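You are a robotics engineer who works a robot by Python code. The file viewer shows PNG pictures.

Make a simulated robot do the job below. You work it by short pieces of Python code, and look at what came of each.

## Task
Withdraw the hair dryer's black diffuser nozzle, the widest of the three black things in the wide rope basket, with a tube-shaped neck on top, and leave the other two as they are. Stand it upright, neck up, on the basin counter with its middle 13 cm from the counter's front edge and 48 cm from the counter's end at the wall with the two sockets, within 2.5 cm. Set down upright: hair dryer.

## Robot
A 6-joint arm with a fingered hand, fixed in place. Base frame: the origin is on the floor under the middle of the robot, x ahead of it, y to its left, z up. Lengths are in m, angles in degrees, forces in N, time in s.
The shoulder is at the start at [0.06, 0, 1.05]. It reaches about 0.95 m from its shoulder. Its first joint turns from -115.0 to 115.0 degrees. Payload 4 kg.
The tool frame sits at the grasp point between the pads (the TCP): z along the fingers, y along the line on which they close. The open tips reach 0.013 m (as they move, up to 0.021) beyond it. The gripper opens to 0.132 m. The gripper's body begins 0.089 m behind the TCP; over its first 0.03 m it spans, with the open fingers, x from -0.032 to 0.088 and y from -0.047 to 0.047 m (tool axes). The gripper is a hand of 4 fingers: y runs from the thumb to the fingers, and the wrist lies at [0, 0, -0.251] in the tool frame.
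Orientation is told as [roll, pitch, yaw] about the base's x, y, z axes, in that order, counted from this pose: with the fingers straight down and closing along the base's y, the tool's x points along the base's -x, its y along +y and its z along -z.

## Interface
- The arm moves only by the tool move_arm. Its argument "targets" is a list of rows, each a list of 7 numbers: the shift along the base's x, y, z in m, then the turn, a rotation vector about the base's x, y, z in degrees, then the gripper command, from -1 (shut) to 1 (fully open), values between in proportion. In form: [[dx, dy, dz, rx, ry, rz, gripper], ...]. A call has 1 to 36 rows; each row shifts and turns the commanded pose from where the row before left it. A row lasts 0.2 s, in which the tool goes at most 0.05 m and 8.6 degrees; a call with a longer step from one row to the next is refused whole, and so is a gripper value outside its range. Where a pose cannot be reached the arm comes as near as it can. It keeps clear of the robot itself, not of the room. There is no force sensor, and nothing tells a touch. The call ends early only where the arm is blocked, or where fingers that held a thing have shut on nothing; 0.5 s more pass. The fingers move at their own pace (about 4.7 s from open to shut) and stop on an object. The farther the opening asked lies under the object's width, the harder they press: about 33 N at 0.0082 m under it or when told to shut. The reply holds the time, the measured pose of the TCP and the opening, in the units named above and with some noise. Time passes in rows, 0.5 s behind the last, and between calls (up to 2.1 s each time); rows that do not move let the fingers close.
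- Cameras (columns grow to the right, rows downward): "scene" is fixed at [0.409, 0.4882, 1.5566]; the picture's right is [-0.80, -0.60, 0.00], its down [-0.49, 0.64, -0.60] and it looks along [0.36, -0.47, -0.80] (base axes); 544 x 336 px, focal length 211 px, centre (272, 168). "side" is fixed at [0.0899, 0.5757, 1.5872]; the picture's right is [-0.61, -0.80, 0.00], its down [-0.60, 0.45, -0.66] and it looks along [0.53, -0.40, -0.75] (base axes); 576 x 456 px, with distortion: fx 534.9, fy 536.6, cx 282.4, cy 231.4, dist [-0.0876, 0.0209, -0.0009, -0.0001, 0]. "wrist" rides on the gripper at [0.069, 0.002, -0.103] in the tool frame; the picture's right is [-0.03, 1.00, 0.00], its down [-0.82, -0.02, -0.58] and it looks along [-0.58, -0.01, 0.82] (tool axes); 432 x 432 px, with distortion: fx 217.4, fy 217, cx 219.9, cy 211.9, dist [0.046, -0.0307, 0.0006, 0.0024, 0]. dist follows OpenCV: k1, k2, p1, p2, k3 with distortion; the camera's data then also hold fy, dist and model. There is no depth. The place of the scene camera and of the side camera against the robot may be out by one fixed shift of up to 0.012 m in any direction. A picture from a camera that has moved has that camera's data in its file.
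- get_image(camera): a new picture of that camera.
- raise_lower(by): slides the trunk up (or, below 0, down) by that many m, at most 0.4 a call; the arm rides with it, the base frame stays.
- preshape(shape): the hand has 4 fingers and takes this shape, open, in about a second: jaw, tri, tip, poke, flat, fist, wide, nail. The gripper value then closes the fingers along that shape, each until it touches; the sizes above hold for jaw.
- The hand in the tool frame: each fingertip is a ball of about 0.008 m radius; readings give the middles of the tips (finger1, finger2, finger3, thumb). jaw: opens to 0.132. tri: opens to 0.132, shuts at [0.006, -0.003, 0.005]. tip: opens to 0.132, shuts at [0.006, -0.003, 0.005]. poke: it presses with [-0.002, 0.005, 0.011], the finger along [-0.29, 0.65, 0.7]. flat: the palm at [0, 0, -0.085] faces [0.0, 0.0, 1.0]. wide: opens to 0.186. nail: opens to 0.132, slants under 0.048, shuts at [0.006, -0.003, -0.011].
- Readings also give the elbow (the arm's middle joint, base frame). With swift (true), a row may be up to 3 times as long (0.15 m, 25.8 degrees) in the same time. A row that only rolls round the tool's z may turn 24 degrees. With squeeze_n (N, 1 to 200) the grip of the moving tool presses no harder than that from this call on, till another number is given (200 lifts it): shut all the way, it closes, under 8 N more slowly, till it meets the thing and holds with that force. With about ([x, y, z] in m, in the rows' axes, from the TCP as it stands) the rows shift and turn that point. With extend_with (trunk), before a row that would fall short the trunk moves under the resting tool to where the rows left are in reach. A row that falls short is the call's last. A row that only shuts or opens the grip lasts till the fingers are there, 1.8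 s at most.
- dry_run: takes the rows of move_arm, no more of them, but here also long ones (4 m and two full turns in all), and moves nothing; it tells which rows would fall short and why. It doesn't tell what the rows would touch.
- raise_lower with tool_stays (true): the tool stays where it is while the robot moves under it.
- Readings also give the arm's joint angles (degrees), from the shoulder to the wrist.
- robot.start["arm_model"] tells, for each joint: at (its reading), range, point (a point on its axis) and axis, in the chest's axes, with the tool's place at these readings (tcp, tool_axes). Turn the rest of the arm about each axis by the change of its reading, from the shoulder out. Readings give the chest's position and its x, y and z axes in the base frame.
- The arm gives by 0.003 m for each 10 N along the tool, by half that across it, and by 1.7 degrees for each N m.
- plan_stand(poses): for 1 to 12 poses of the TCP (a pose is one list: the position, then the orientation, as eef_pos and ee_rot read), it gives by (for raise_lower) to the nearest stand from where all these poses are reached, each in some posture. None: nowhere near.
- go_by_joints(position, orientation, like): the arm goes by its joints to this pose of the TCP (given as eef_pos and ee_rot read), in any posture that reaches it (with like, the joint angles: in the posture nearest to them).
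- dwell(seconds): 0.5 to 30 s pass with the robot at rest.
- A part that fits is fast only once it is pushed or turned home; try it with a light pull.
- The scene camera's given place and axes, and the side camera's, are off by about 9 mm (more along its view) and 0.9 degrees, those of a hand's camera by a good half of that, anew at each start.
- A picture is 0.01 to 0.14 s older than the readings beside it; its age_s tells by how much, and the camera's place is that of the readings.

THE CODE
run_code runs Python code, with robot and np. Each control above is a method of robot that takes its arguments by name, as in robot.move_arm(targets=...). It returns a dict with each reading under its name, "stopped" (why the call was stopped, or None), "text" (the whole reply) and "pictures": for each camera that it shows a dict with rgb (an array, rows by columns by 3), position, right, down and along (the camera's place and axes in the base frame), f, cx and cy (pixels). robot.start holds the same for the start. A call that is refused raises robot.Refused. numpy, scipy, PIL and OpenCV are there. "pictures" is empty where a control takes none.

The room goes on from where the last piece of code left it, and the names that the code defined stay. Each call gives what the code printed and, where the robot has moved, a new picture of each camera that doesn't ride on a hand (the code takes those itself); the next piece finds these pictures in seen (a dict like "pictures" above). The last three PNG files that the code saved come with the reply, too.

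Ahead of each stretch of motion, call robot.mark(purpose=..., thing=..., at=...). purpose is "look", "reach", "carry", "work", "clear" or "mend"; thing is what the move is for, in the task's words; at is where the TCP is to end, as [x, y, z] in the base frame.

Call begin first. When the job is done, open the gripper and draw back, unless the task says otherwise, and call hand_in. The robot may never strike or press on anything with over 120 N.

Request:
begin()

```text
The code runs in /workdir/runs/start0.
time_s: 0.0
eef_pos: [0.4797, -0.0525, 1.1475]
ee_rot: [0.0, 0.0, 0.0]
gripper_width: 0.1322
shape: jaw
fingertips: [[0.0178, 0.0741, 0.0049], [-0.0175, 0.0735, 0.0052], [-0.0176, -0.0736, 0.005], [0.0178, -0.074, 0.0058]]
joint angles: [7.1, 12.7, 0.0, 88.7, 0.0, 78.6, -97.1]
elbow: [0.182, -0.0151, 1.4221]
trunk travel left (down, up): [-0.757, 0.233]
chest position: [0.0, 0.001, 1.0505]
chest axes: [[1.0, 0.0, 0.0], [0.0, 1.0, 0.0], [0.0, 0.0, 1.0]]
at 0 s; pictures: scene, side
```

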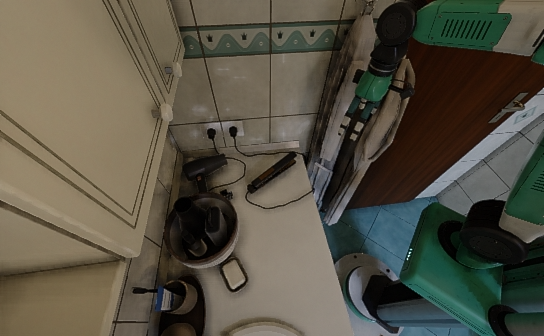

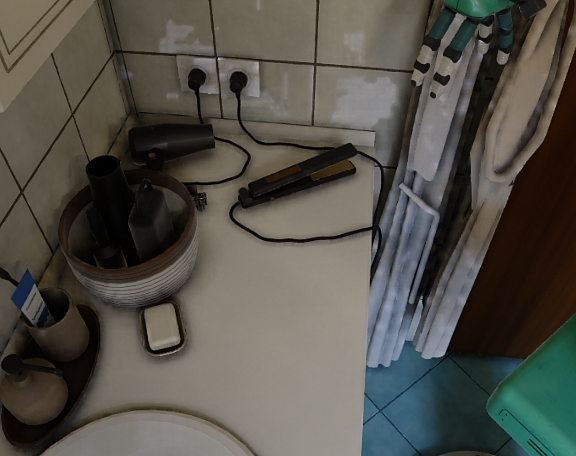

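```python
import cv2
from PIL import Image
print(robot.start.keys())
print(robot.start['arm_model'])
P={}
for c in ['scene','side','wrist']:
    r=robot.get_image(camera=c)
    p=r['pictures'][c]; P[c]=p
    print(c,{k:v for k,v in p.items() if k!='rgb'})
def save(img,name,s=2,box=None,gamma=1.0):
    a=np.array(img)
    if box: a=a[box[1]:box[3],box[0]:box[2]]
    a=(255*(a/255.)**gamma).astype(np.uint8)
    Image.fromarray(cv2.resize(a,None,fx=s,fy=s,interpolation=cv2.INTER_CUBIC)).save(name)
save(P['scene']['rgb'],'scene.png',3,gamma=.7)
save(P['side']['rgb'],'side.png',2.5,gamma=.7)
save(P['wrist']['rgb'],'wrist.png',2,gamma=.7)
```

```text
dict_keys(['stopped', 'text', 'time_s', 'eef_pos', 'ee_rot', 'gripper_width', 'shape', 'fingertips', 'joint angles', 'elbow', 'trunk travel left (down, up)', 'chest position', 'chest axes', 'pictures', 'arm_model'])
{'at': [7.06, 12.71, 0.0, 88.73, 0.0, 78.56, -97.06], 'range': [[-112.0, 112.0], [-18.0, 155.0], [0.0, 0.0], [2.0, 147.0], [-164.0, 164.0], [-115.0, 115.0], [-172.0, 172.0]], 'point': [[0.06, 0.0, -0.1], [0.06, 0.0, 0.0], [0.0855, -0.0032, 0.1141], [0.1812, -0.015, 0.3721], [0.282, -0.0275, 0.3896], [0.4805, -0.0521, 0.3491], [0.4805, -0.0521, 0.2791]], 'axis': [[0.0, 0.0, -1.0], [0.123, 0.9924, 0.0], [0.0, 0.0, 0.0], [0.123, 0.9924, 0.0], [0.9727, -0.1205, -0.1984], [0.123, 0.9924, 0.0], [0.0, 0.0, -1.0]], 'slides': [False, False, False, False, False, False, False], 'tcp': [0.4805, -0.0521, 0.0977], 'tool_axes': [[-1.0, 0.0, 0.0], [0.0, 1.0, 0.0], [0.0, 0.0, -1.0]]}
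scene {'position': array([0.409 , 0.4882, 1.5566]), 'right': array([-0.7962, -0.605 ,  0.    ]), 'down': array([-0.4856,  0.639 , -0.5966]), 'along': array([ 0.361 , -0.475 , -0.8025]), 'f': 210.7, 'cx': 272.0, 'cy': 168.0, 'age_s': 0.083}
side {'position': array([0.0899, 0.5757, 1.5872]), 'right': array([-0.6052, -0.7961,  0.    ]), 'down': array([-0.5974,  0.4541, -0.661 ]), 'along': array([ 0.5262, -0.4   , -0.7504]), 'f': 534.9, 'cx': 282.4, 'cy': 231.4, 'fy': 536.6, 'dist': array([-0.0876,  0.0209, -0.0009, -0.0001,  0.    ]), 'model': 'radial', 'age_s': 0.096}
wrist {'position': array([ 0.4109, -0.0491,  1.2521]), 'right': array([ 0.0261,  0.9997, -0.    ]), 'down': array([ 0.8166, -0.0213,  0.5769]), 'along': array([ 0.5767, -0.0151, -0.8168]), 'f': 217.4, 'cx': 219.9, 'cy': 211.9, 'fy': 217.0, 'dist': array([ 0.046 , -0.0307,  0.0006,  0.0024,  0.    ]), 'model': 'radial', 'age_s': 0.088}
at 0 s; pictures: scene.png, side.png, wrist.png
```

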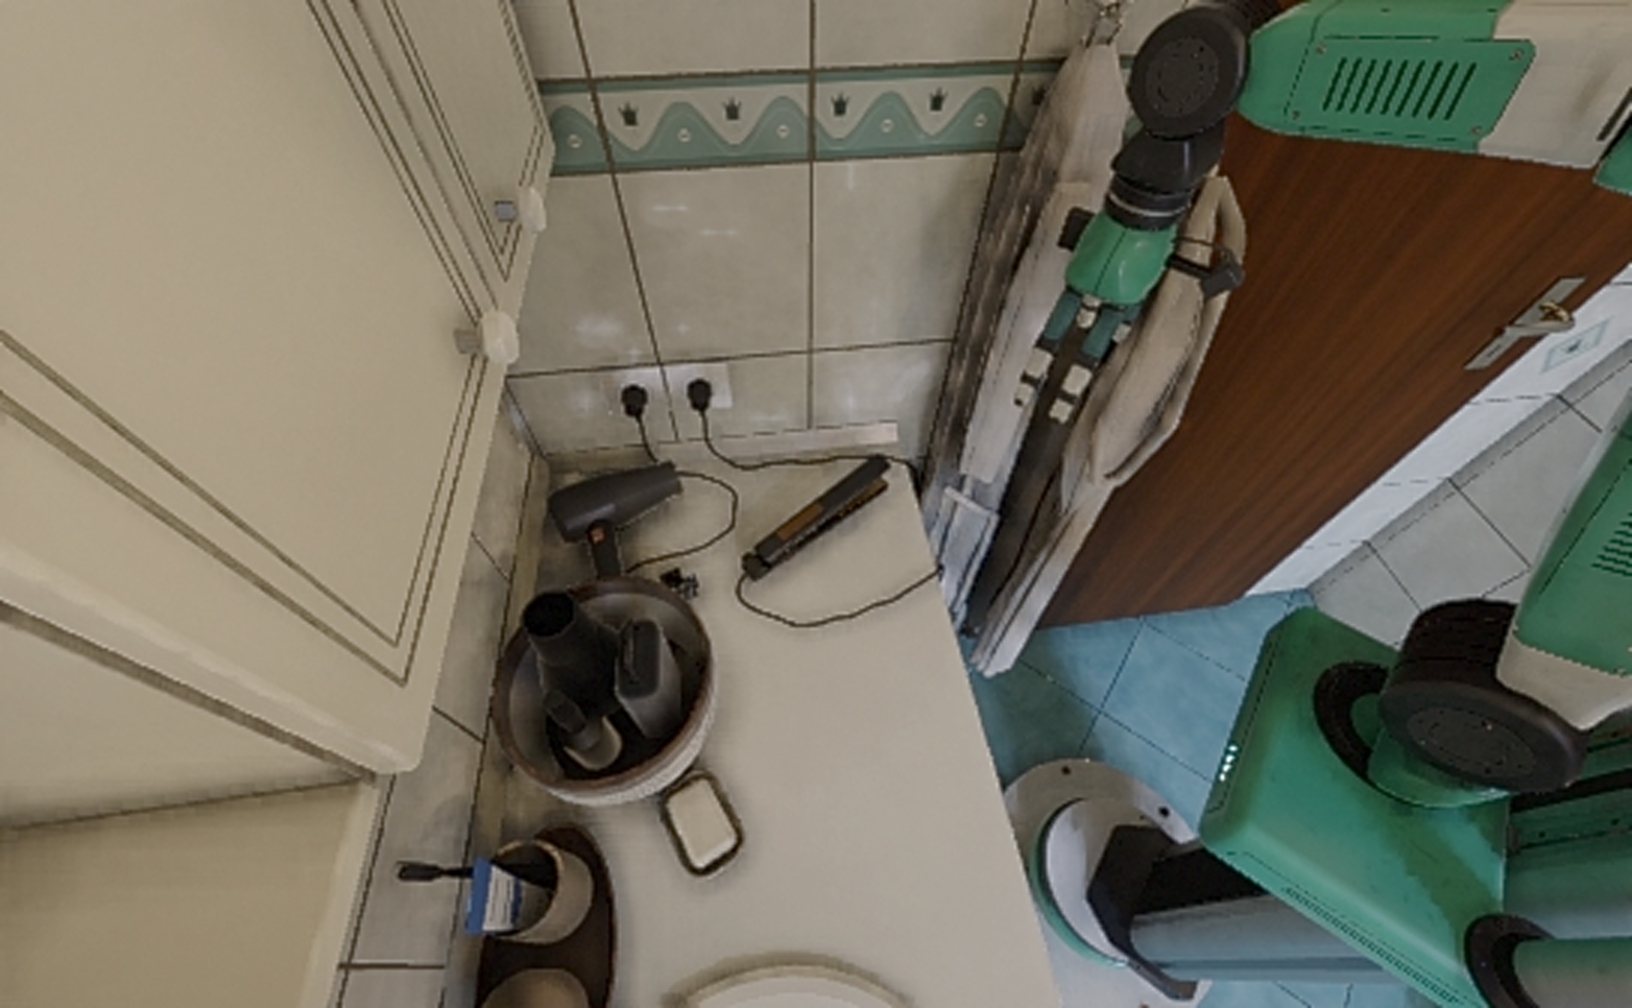

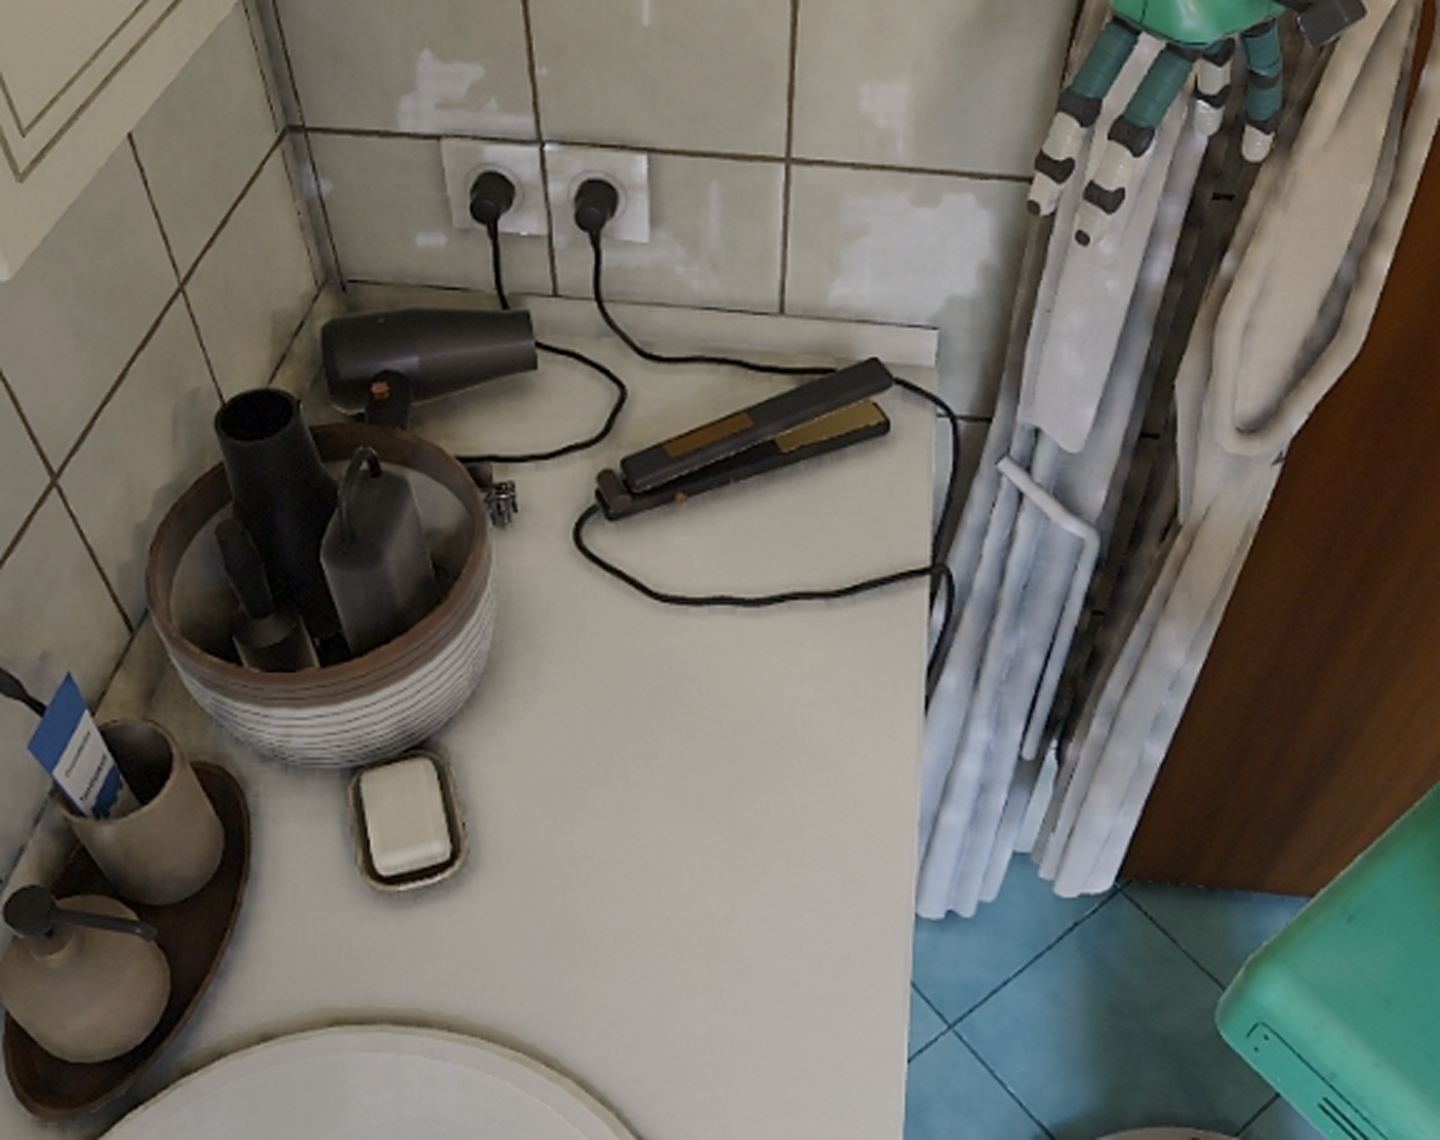

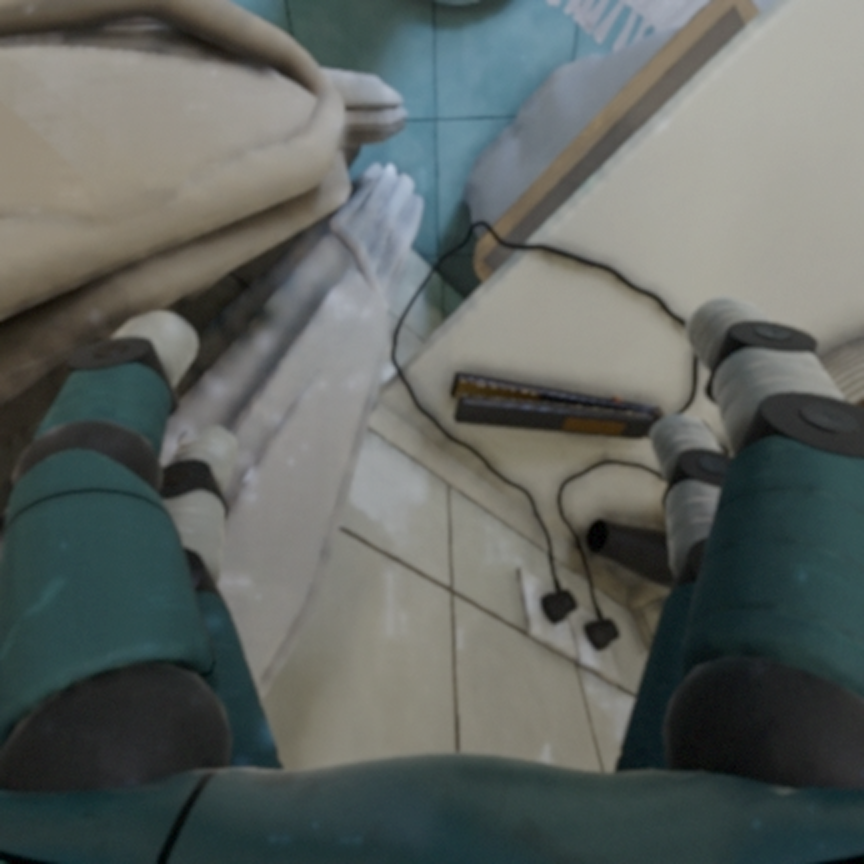

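```python
def KD(p):
    K=np.array([[p['f'],0,p['cx']],[0,p.get('fy',p['f']),p['cy']],[0,0,1.]])
    return K,np.array(p.get('dist',np.zeros(5)),float)
def RM(p): return np.array([p['right'],p['down'],p['along']],float)
def ray(p,uv):
    K,D=KD(p)
    n=cv2.undistortPoints(np.array([[uv]],float),K,D)[0,0]
    d=RM(p).T@np.array([n[0],n[1],1.]); return np.array(p['position'],float),d/np.linalg.norm(d)
def proj(p,X):
    K,D=KD(p); X=np.atleast_2d(X).astype(float)
    c=(X-p['position'])@RM(p).T
    uv,_=cv2.projectPoints(c,np.zeros(3),np.zeros(3),K,D); return uv[:,0]
def tri(obs):
    A=np.zeros((3,3));b=np.zeros(3)
    for p,uv in obs:
        o,d=ray(p,uv);M=np.eye(3)-np.outer(d,d);A+=M;b+=M@o
    X=np.linalg.solve(A,b)
    return X,[np.round(proj(p,X)[0]-uv,1) for p,uv in obs]
def onz(p,uv,z):
    o,d=ray(p,uv);return o+d*(z-o[2])/d[2]
def avg(cam,n=8):
    ims=[robot.get_image(camera=cam)['pictures'][cam] for i in range(n)]
    p=dict(ims[-1]);p['rgb']=np.mean([i['rgb'] for i in ims],0)
    for k in ['position','right','down','along']: p[k]=np.mean([i[k] for i in ims],0)
    return p
def zoom(p,box,s,name,gamma=.7,step=10,pts=None,gain=1):
    a=np.array(p['rgb'],float)[box[1]:box[3],box[0]:box[2]]
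    a=np.clip(255*(gain*a/255.)**gamma,0,255).astype(np.uint8)
    a=cv2.resize(a,None,fx=s,fy=s,interpolation=cv2.INTER_CUBIC)
    for x in range((box[0]//step+1)*step,box[2],step):
        X=int((x-box[0]+.5)*s);cv2.line(a,(X,0),(X,8),(255,255,0),1);cv2.putText(a,str(x),(X-12,20),0,.4,(255,255,0))
        for y in range((box[1]//step+1)*step,box[3],step):
            Y=int((y-box[1]+.5)*s);cv2.circle(a,(X,Y),1,(0,255,255),-1)
    for y in range((box[1]//step+1)*step,box[3],step):
        Y=int((y-box[1]+.5)*s);cv2.line(a,(0,Y),(8,Y),(255,255,0),1);cv2.putText(a,str(y),(10,Y+4),0,.4,(255,255,0))
    if pts is not None:
        for u,v in pts: cv2.circle(a,(int((u-box[0]+.5)*s),int((v-box[1]+.5)*s)),2,(255,0,0),-1)
    Image.fromarray(a).save(name)
P0={c:avg(c) for c in ['scene','side','wrist']}
zoom(P0['scene'],(160,110,330,230),8,'a.png')
zoom(P0['side'],(160,40,400,260),6,'b.png')
zoom(P0['wrist'],(170,90,370,340),5,'c.png',gamma=1)
```

```text
at 0 s; pictures: a.png, b.png, c.png
```

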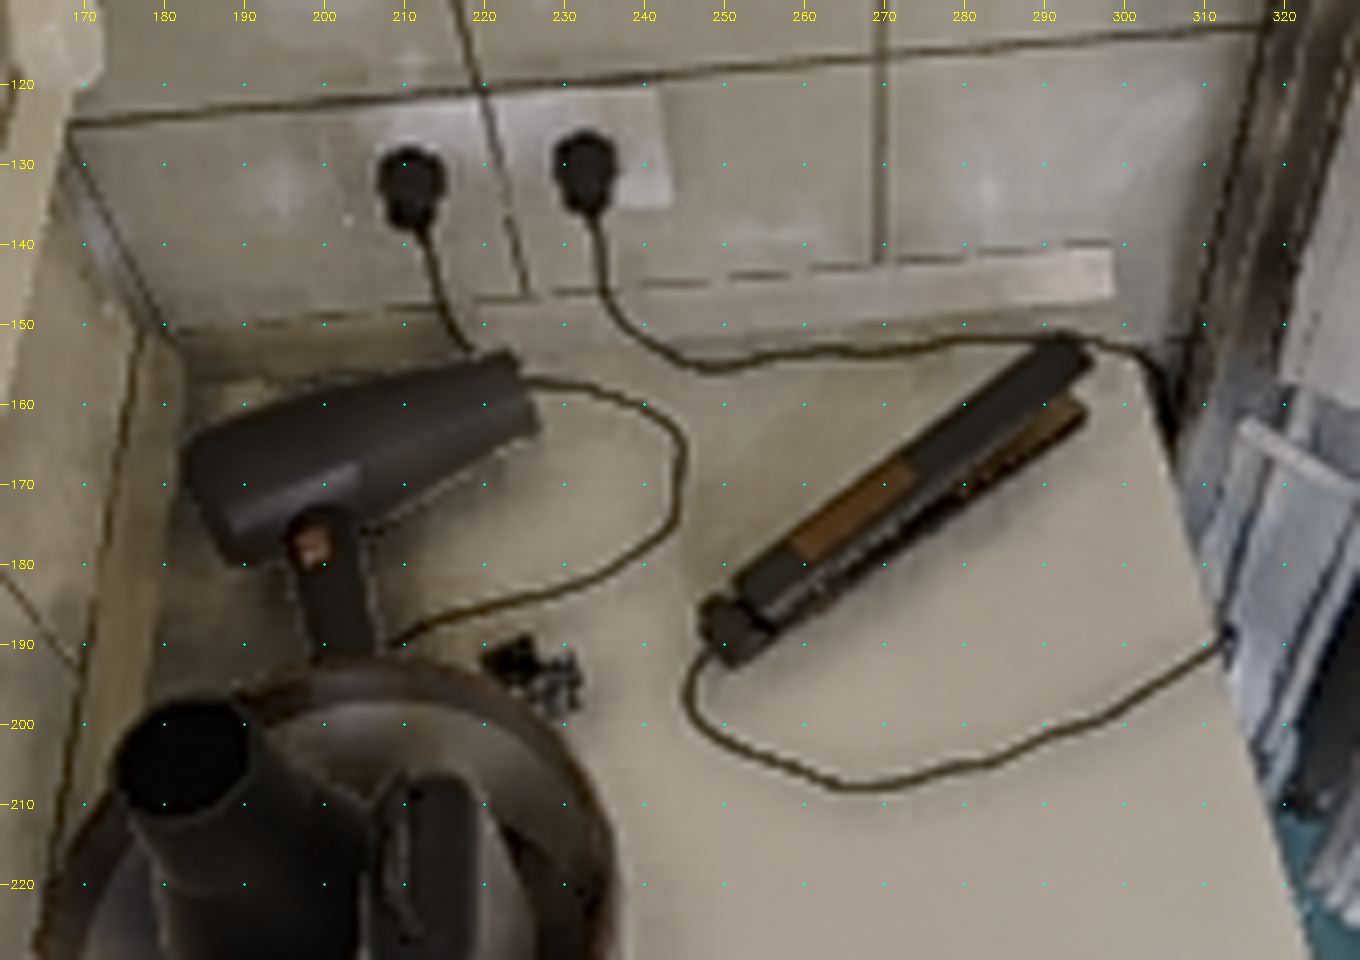

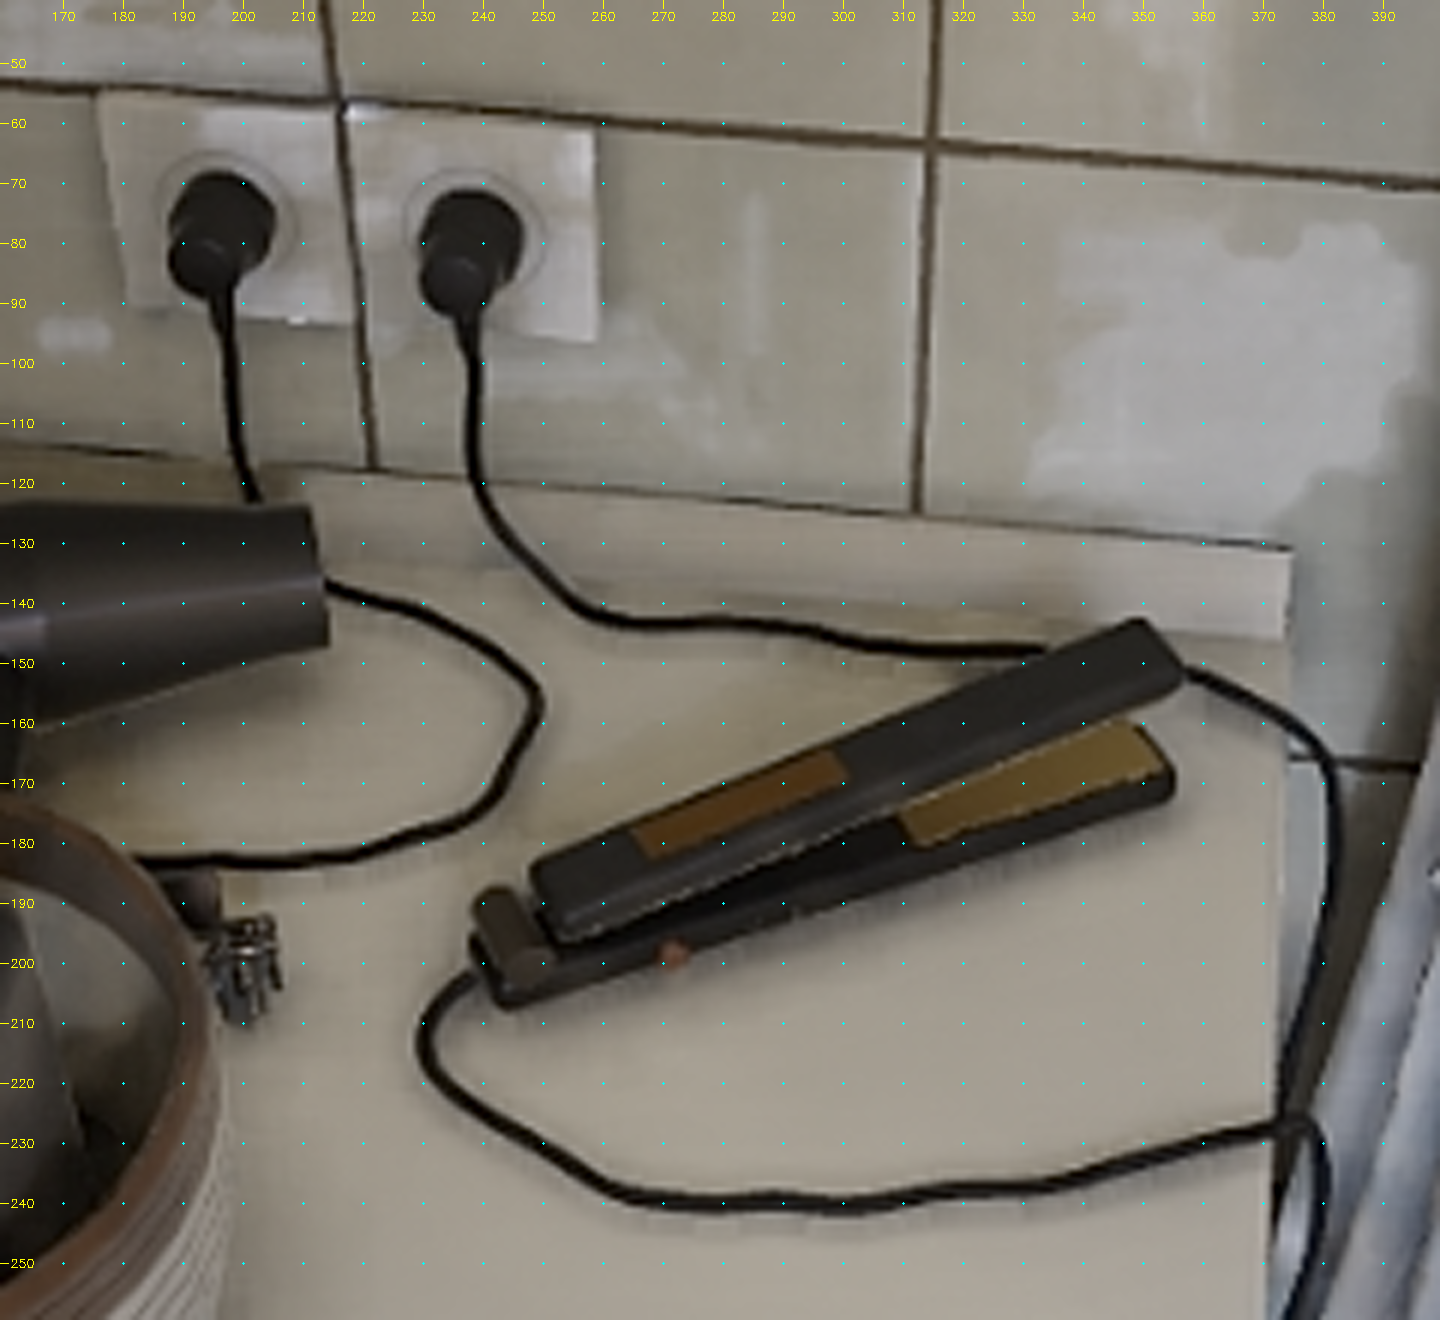

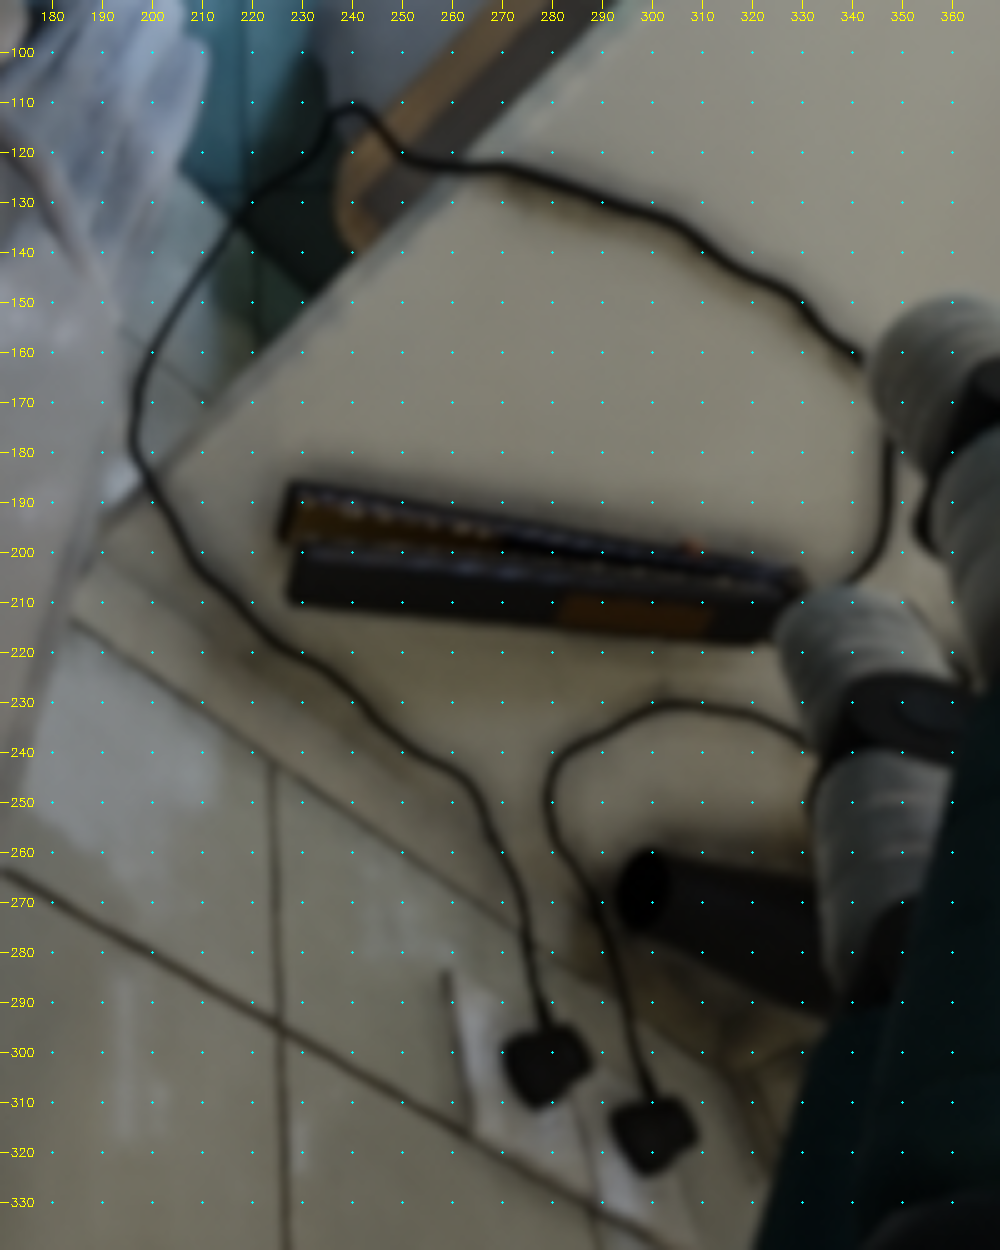

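```python
F={
'tile1':dict(scene=(269.8,116.5),side=(314.7,63.8),wrist=(225.2,295)),
'tile1b':dict(scene=(269.4,142.4),side=(312.2,124.8),wrist=(224,242.5)),
'tile2':dict(scene=(219.7,121),side=(215.9,56.3)),
'tile2b':dict(scene=(225.2,146.5),side=(221.8,117.8)),
'upst_top':dict(scene=(298.3,139.8),side=(374.6,130.9),wrist=(183.8,213.8)),
'or1':dict(scene=(272.2,166.6),side=(298,164.3),wrist=(281,214.7)),
'or2':dict(scene=(274.6,169.6),side=(301.5,169.6),wrist=(281.6,208.2)),
'or3':dict(scene=(260.3,179.8),side=(268.6,182.6),wrist=(311.5,210.7)),
'or4':dict(scene=(258,176.7),side=(264.6,177.3),wrist=(311.5,217.2)),
'led':dict(side=(271.7,198.6),wrist=(308,199)),
'cordx':dict(scene=(312,190),side=(372,227.7),wrist=(260,123)),
'plugR':dict(scene=(232.6,130.7),side=(237.8,81),wrist=(278.5,302.3)),
'plugL':dict(scene=(210.7,133),side=(196.2,78),wrist=(300,316)),
}
for k,o in F.items():
    X,r=tri([(P0[c],uv) for c,uv in o.items()]);print(k,X.round(4),r)
zoom(P0['scene'],(150,180,260,300),9,'a.png',gamma=.5)
zoom(P0['side'],(45,140,215,320),7,'b.png',gamma=.5)
```

```text
tile1 [ 0.8207 -0.0531  0.9921] [array([2.1, 0.2]), array([-3.7,  5.8]), array([-2. ,  6.9])]
tile1b [ 0.819  -0.0522  0.8405] [array([2.7, 0.4]), array([-3.6,  4.9]), array([-1.2,  5.8])]
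tile2 [0.9561 0.0964 1.0083] [array([ 1.5, -1.3]), array([-3.3,  2. ])]
tile2b [0.9801 0.0843 0.835 ] [array([ 1.4, -1.1]), array([-3.3,  1.6])]
upst_top [ 0.7185 -0.1457  0.8441] [array([3. , 0.3]), array([-4.5,  4.3]), array([-1.5,  5.7])]
or1 [0.707  0.0745 0.874 ] [array([3. , 0.9]), array([-2.7,  4. ]), array([-1. ,  6.8])]
or2 [0.6937 0.0758 0.8685] [array([3. , 0.6]), array([-2.6,  4.6]), array([-0.8,  6.9])]
or3 [0.71   0.1453 0.8607] [array([3.5, 0.9]), array([-2.9,  4.8]), array([-0.9,  7.6])]
or4 [0.7225 0.1451 0.8676] [array([3.3, 1.4]), array([-2.7,  3.9]), array([-1.1,  7.4])]
led [0.6842 0.1431 0.8383] [array([2.9, 3.9]), array([0.7, 4.2])]
cordx [0.5328 0.0265 0.8083] [array([4.1, 0.2]), array([-2.6,  4.1]), array([-0.1,  8.9])]
plugR [0.912  0.0758 0.9553] [array([2.4, 0.8]), array([-3.2,  5.6]), array([-1.2,  7.2])]
plugL [0.9741 0.1387 0.9551] [array([2.4, 0.7]), array([-2.9,  5.9]), array([-0.7,  7. ])]
at 0 s; pictures: a.png, b.png
```

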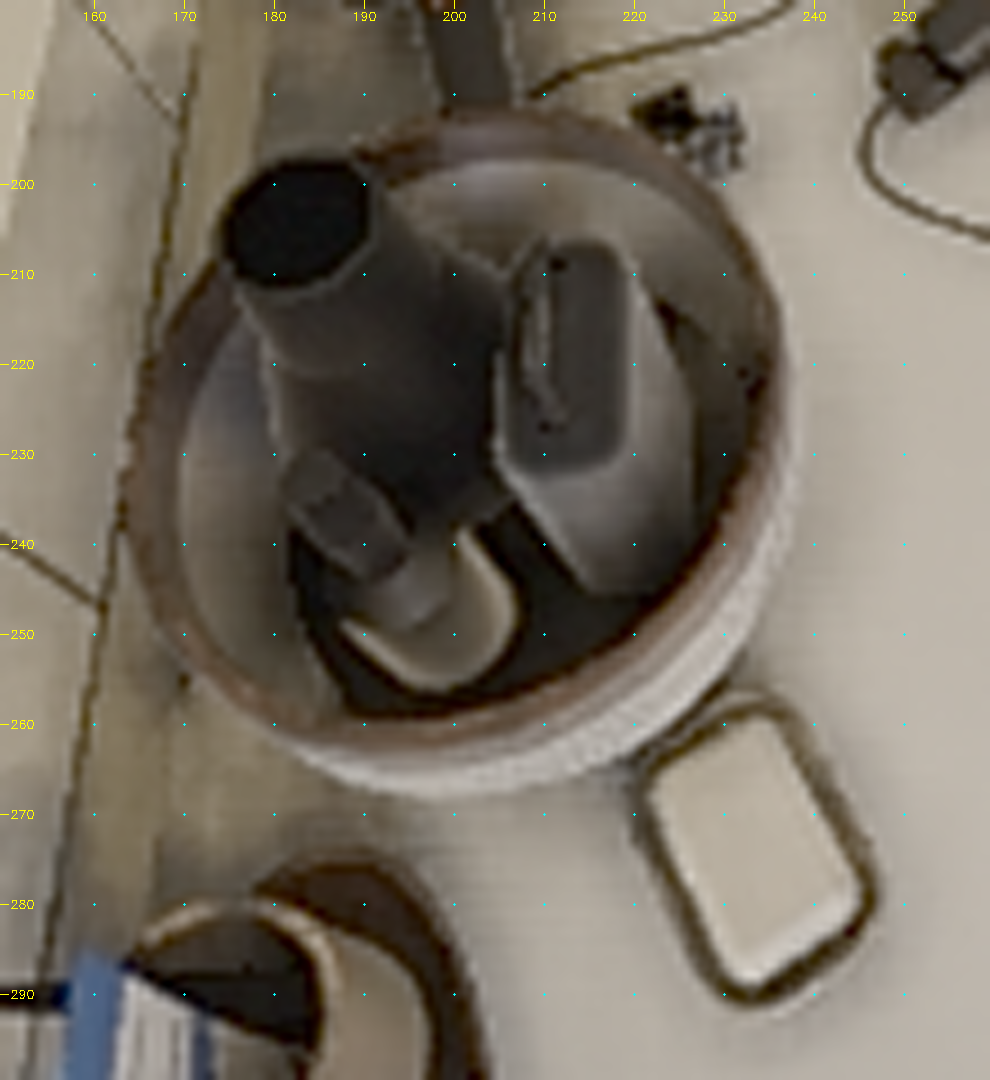

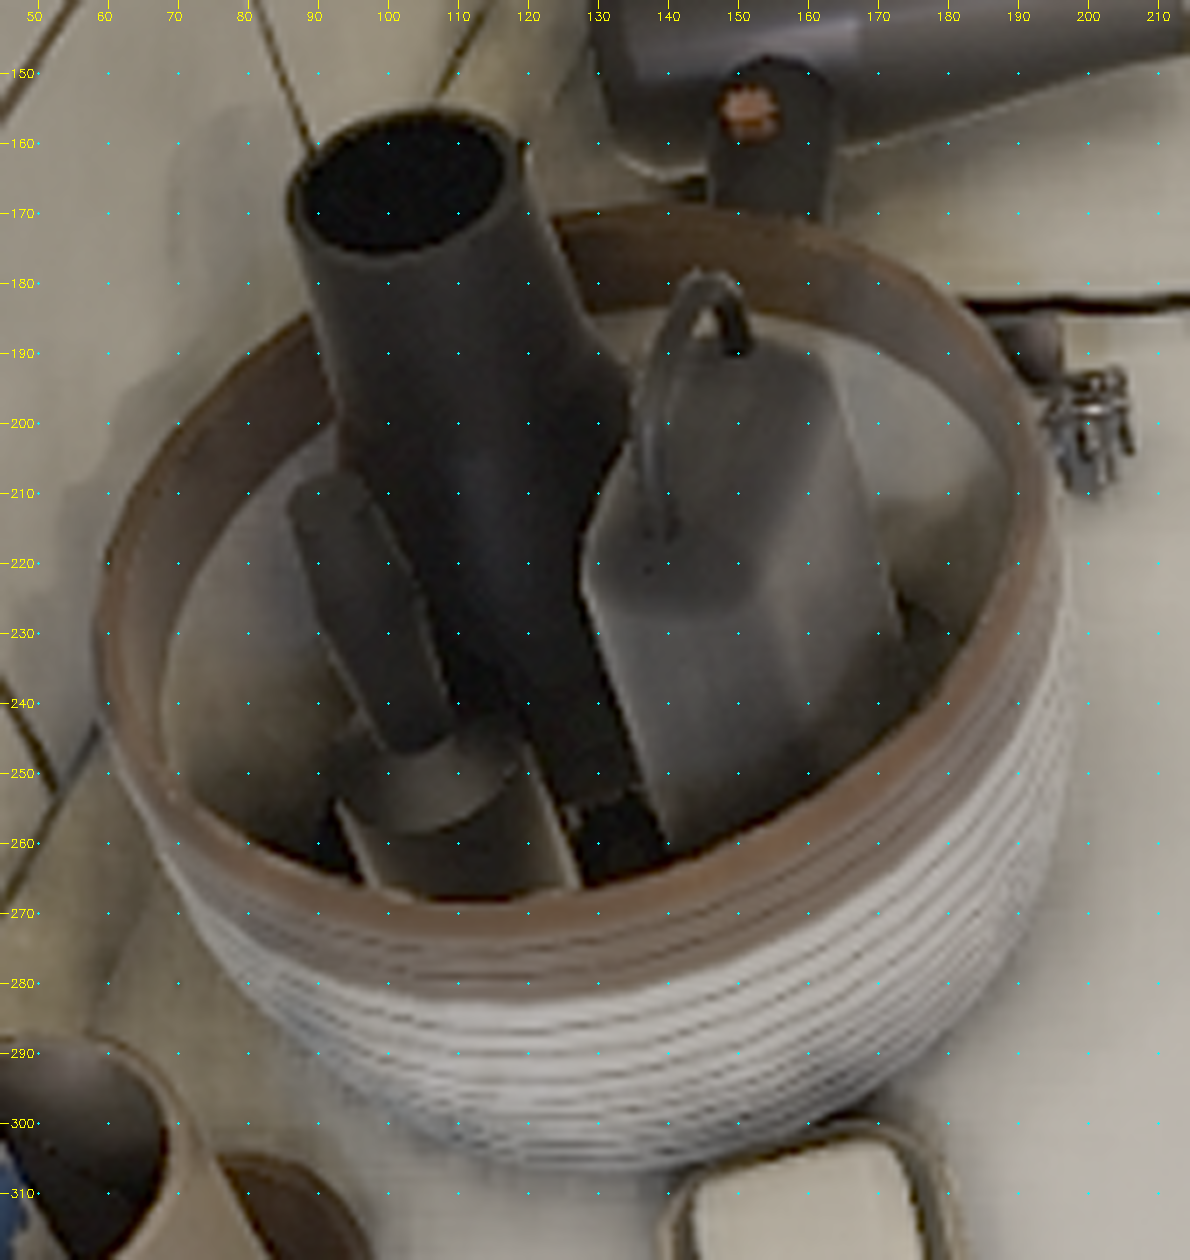

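```python
from scipy.spatial.transform import Rotation as Rot
R0=np.diag([-1.,1,-1])
def toolR(rpy): return Rot.from_euler('xyz',rpy,degrees=True).as_matrix()@R0
st=robot.start
tips0=np.array(st['fingertips'])@R0.T+np.array(st['eef_pos'])
print(tips0)
for c in P0: print(c,proj(P0[c],tips0))
zoom(P0['scene'],(320,60,420,160),10,'a.png',pts=proj(P0['scene'],tips0))
zoom(P0['side'],(400,0,560,120),8,'b.png',pts=proj(P0['side'],tips0))
zoom(P0['wrist'],(0,0,432,432),3,'c.png',step=20,gamma=.8,pts=proj(P0['wrist'],tips0))
```

```text
[[ 0.4619  0.0216  1.1426]
 [ 0.4972  0.021   1.1423]
 [ 0.4973 -0.1261  1.1425]
 [ 0.4619 -0.1265  1.1417]]
scene [[360.32040038 139.7383715 ]
 [348.35022283 134.14366461]
 [368.79171518 107.49804102]
 [379.88748026 112.07208264]]
side [[434.45694825 104.22204577]
 [416.44821207  92.69638889]
 [479.85064817  61.12721766]
 [497.98571814  71.51415058]]
wrist [[355.21285731 168.82677715]
 [335.12955731 220.8864261 ]
 [103.49190431 225.89773354]
 [ 81.73786564 174.91072018]]
at 0 s; pictures: a.png, b.png, c.png
```

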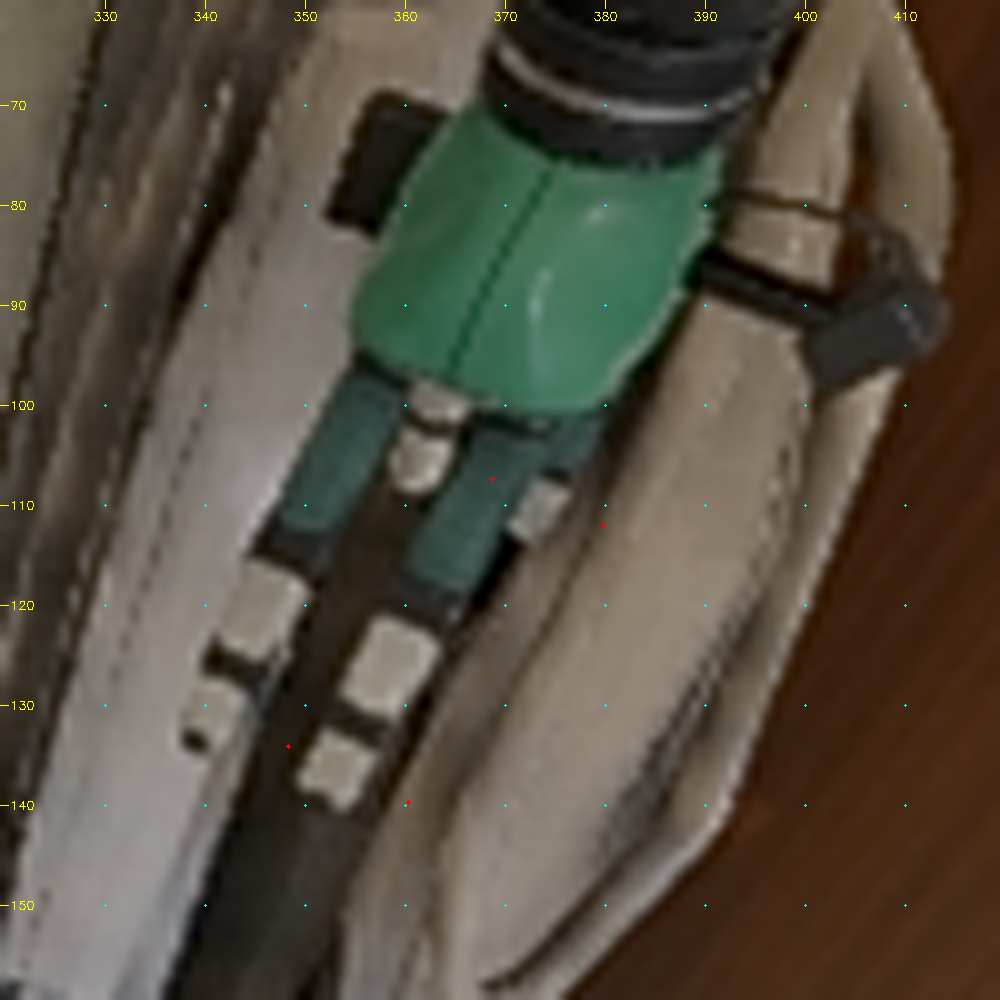

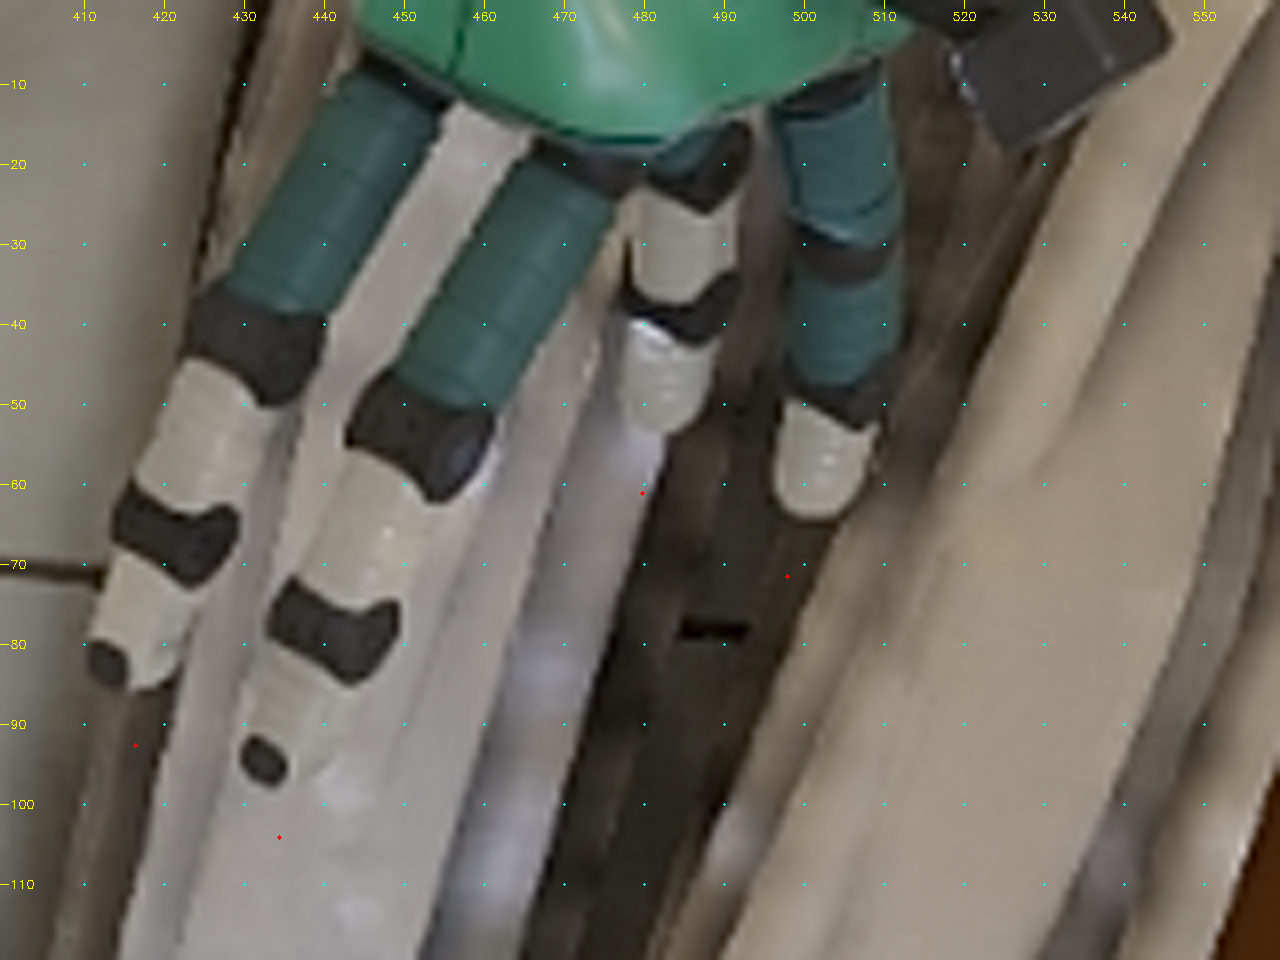

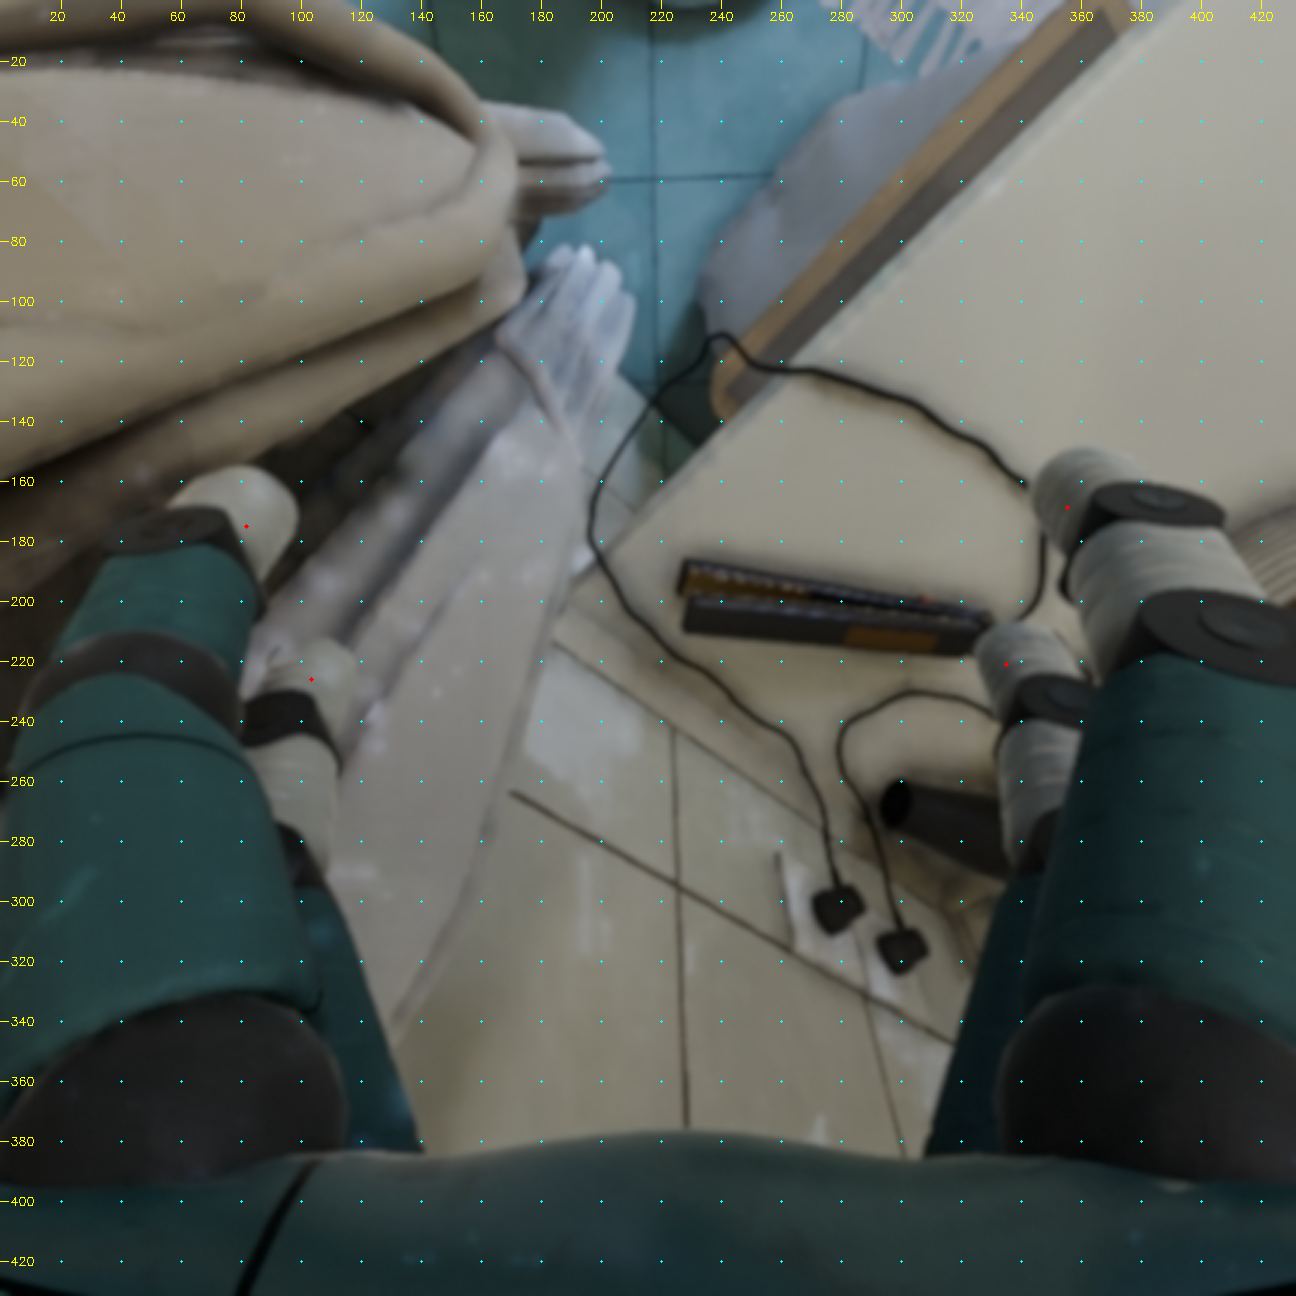

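```python
zoom(P0['scene'],(110,200,380,336),5,'a.png')
zoom(P0['side'],(0,240,290,456),5,'b.png')
zoom(P0['side'],(330,280,576,456),5,'c.png')
```

```text
at 0 s; pictures: a.png, b.png, c.png
```

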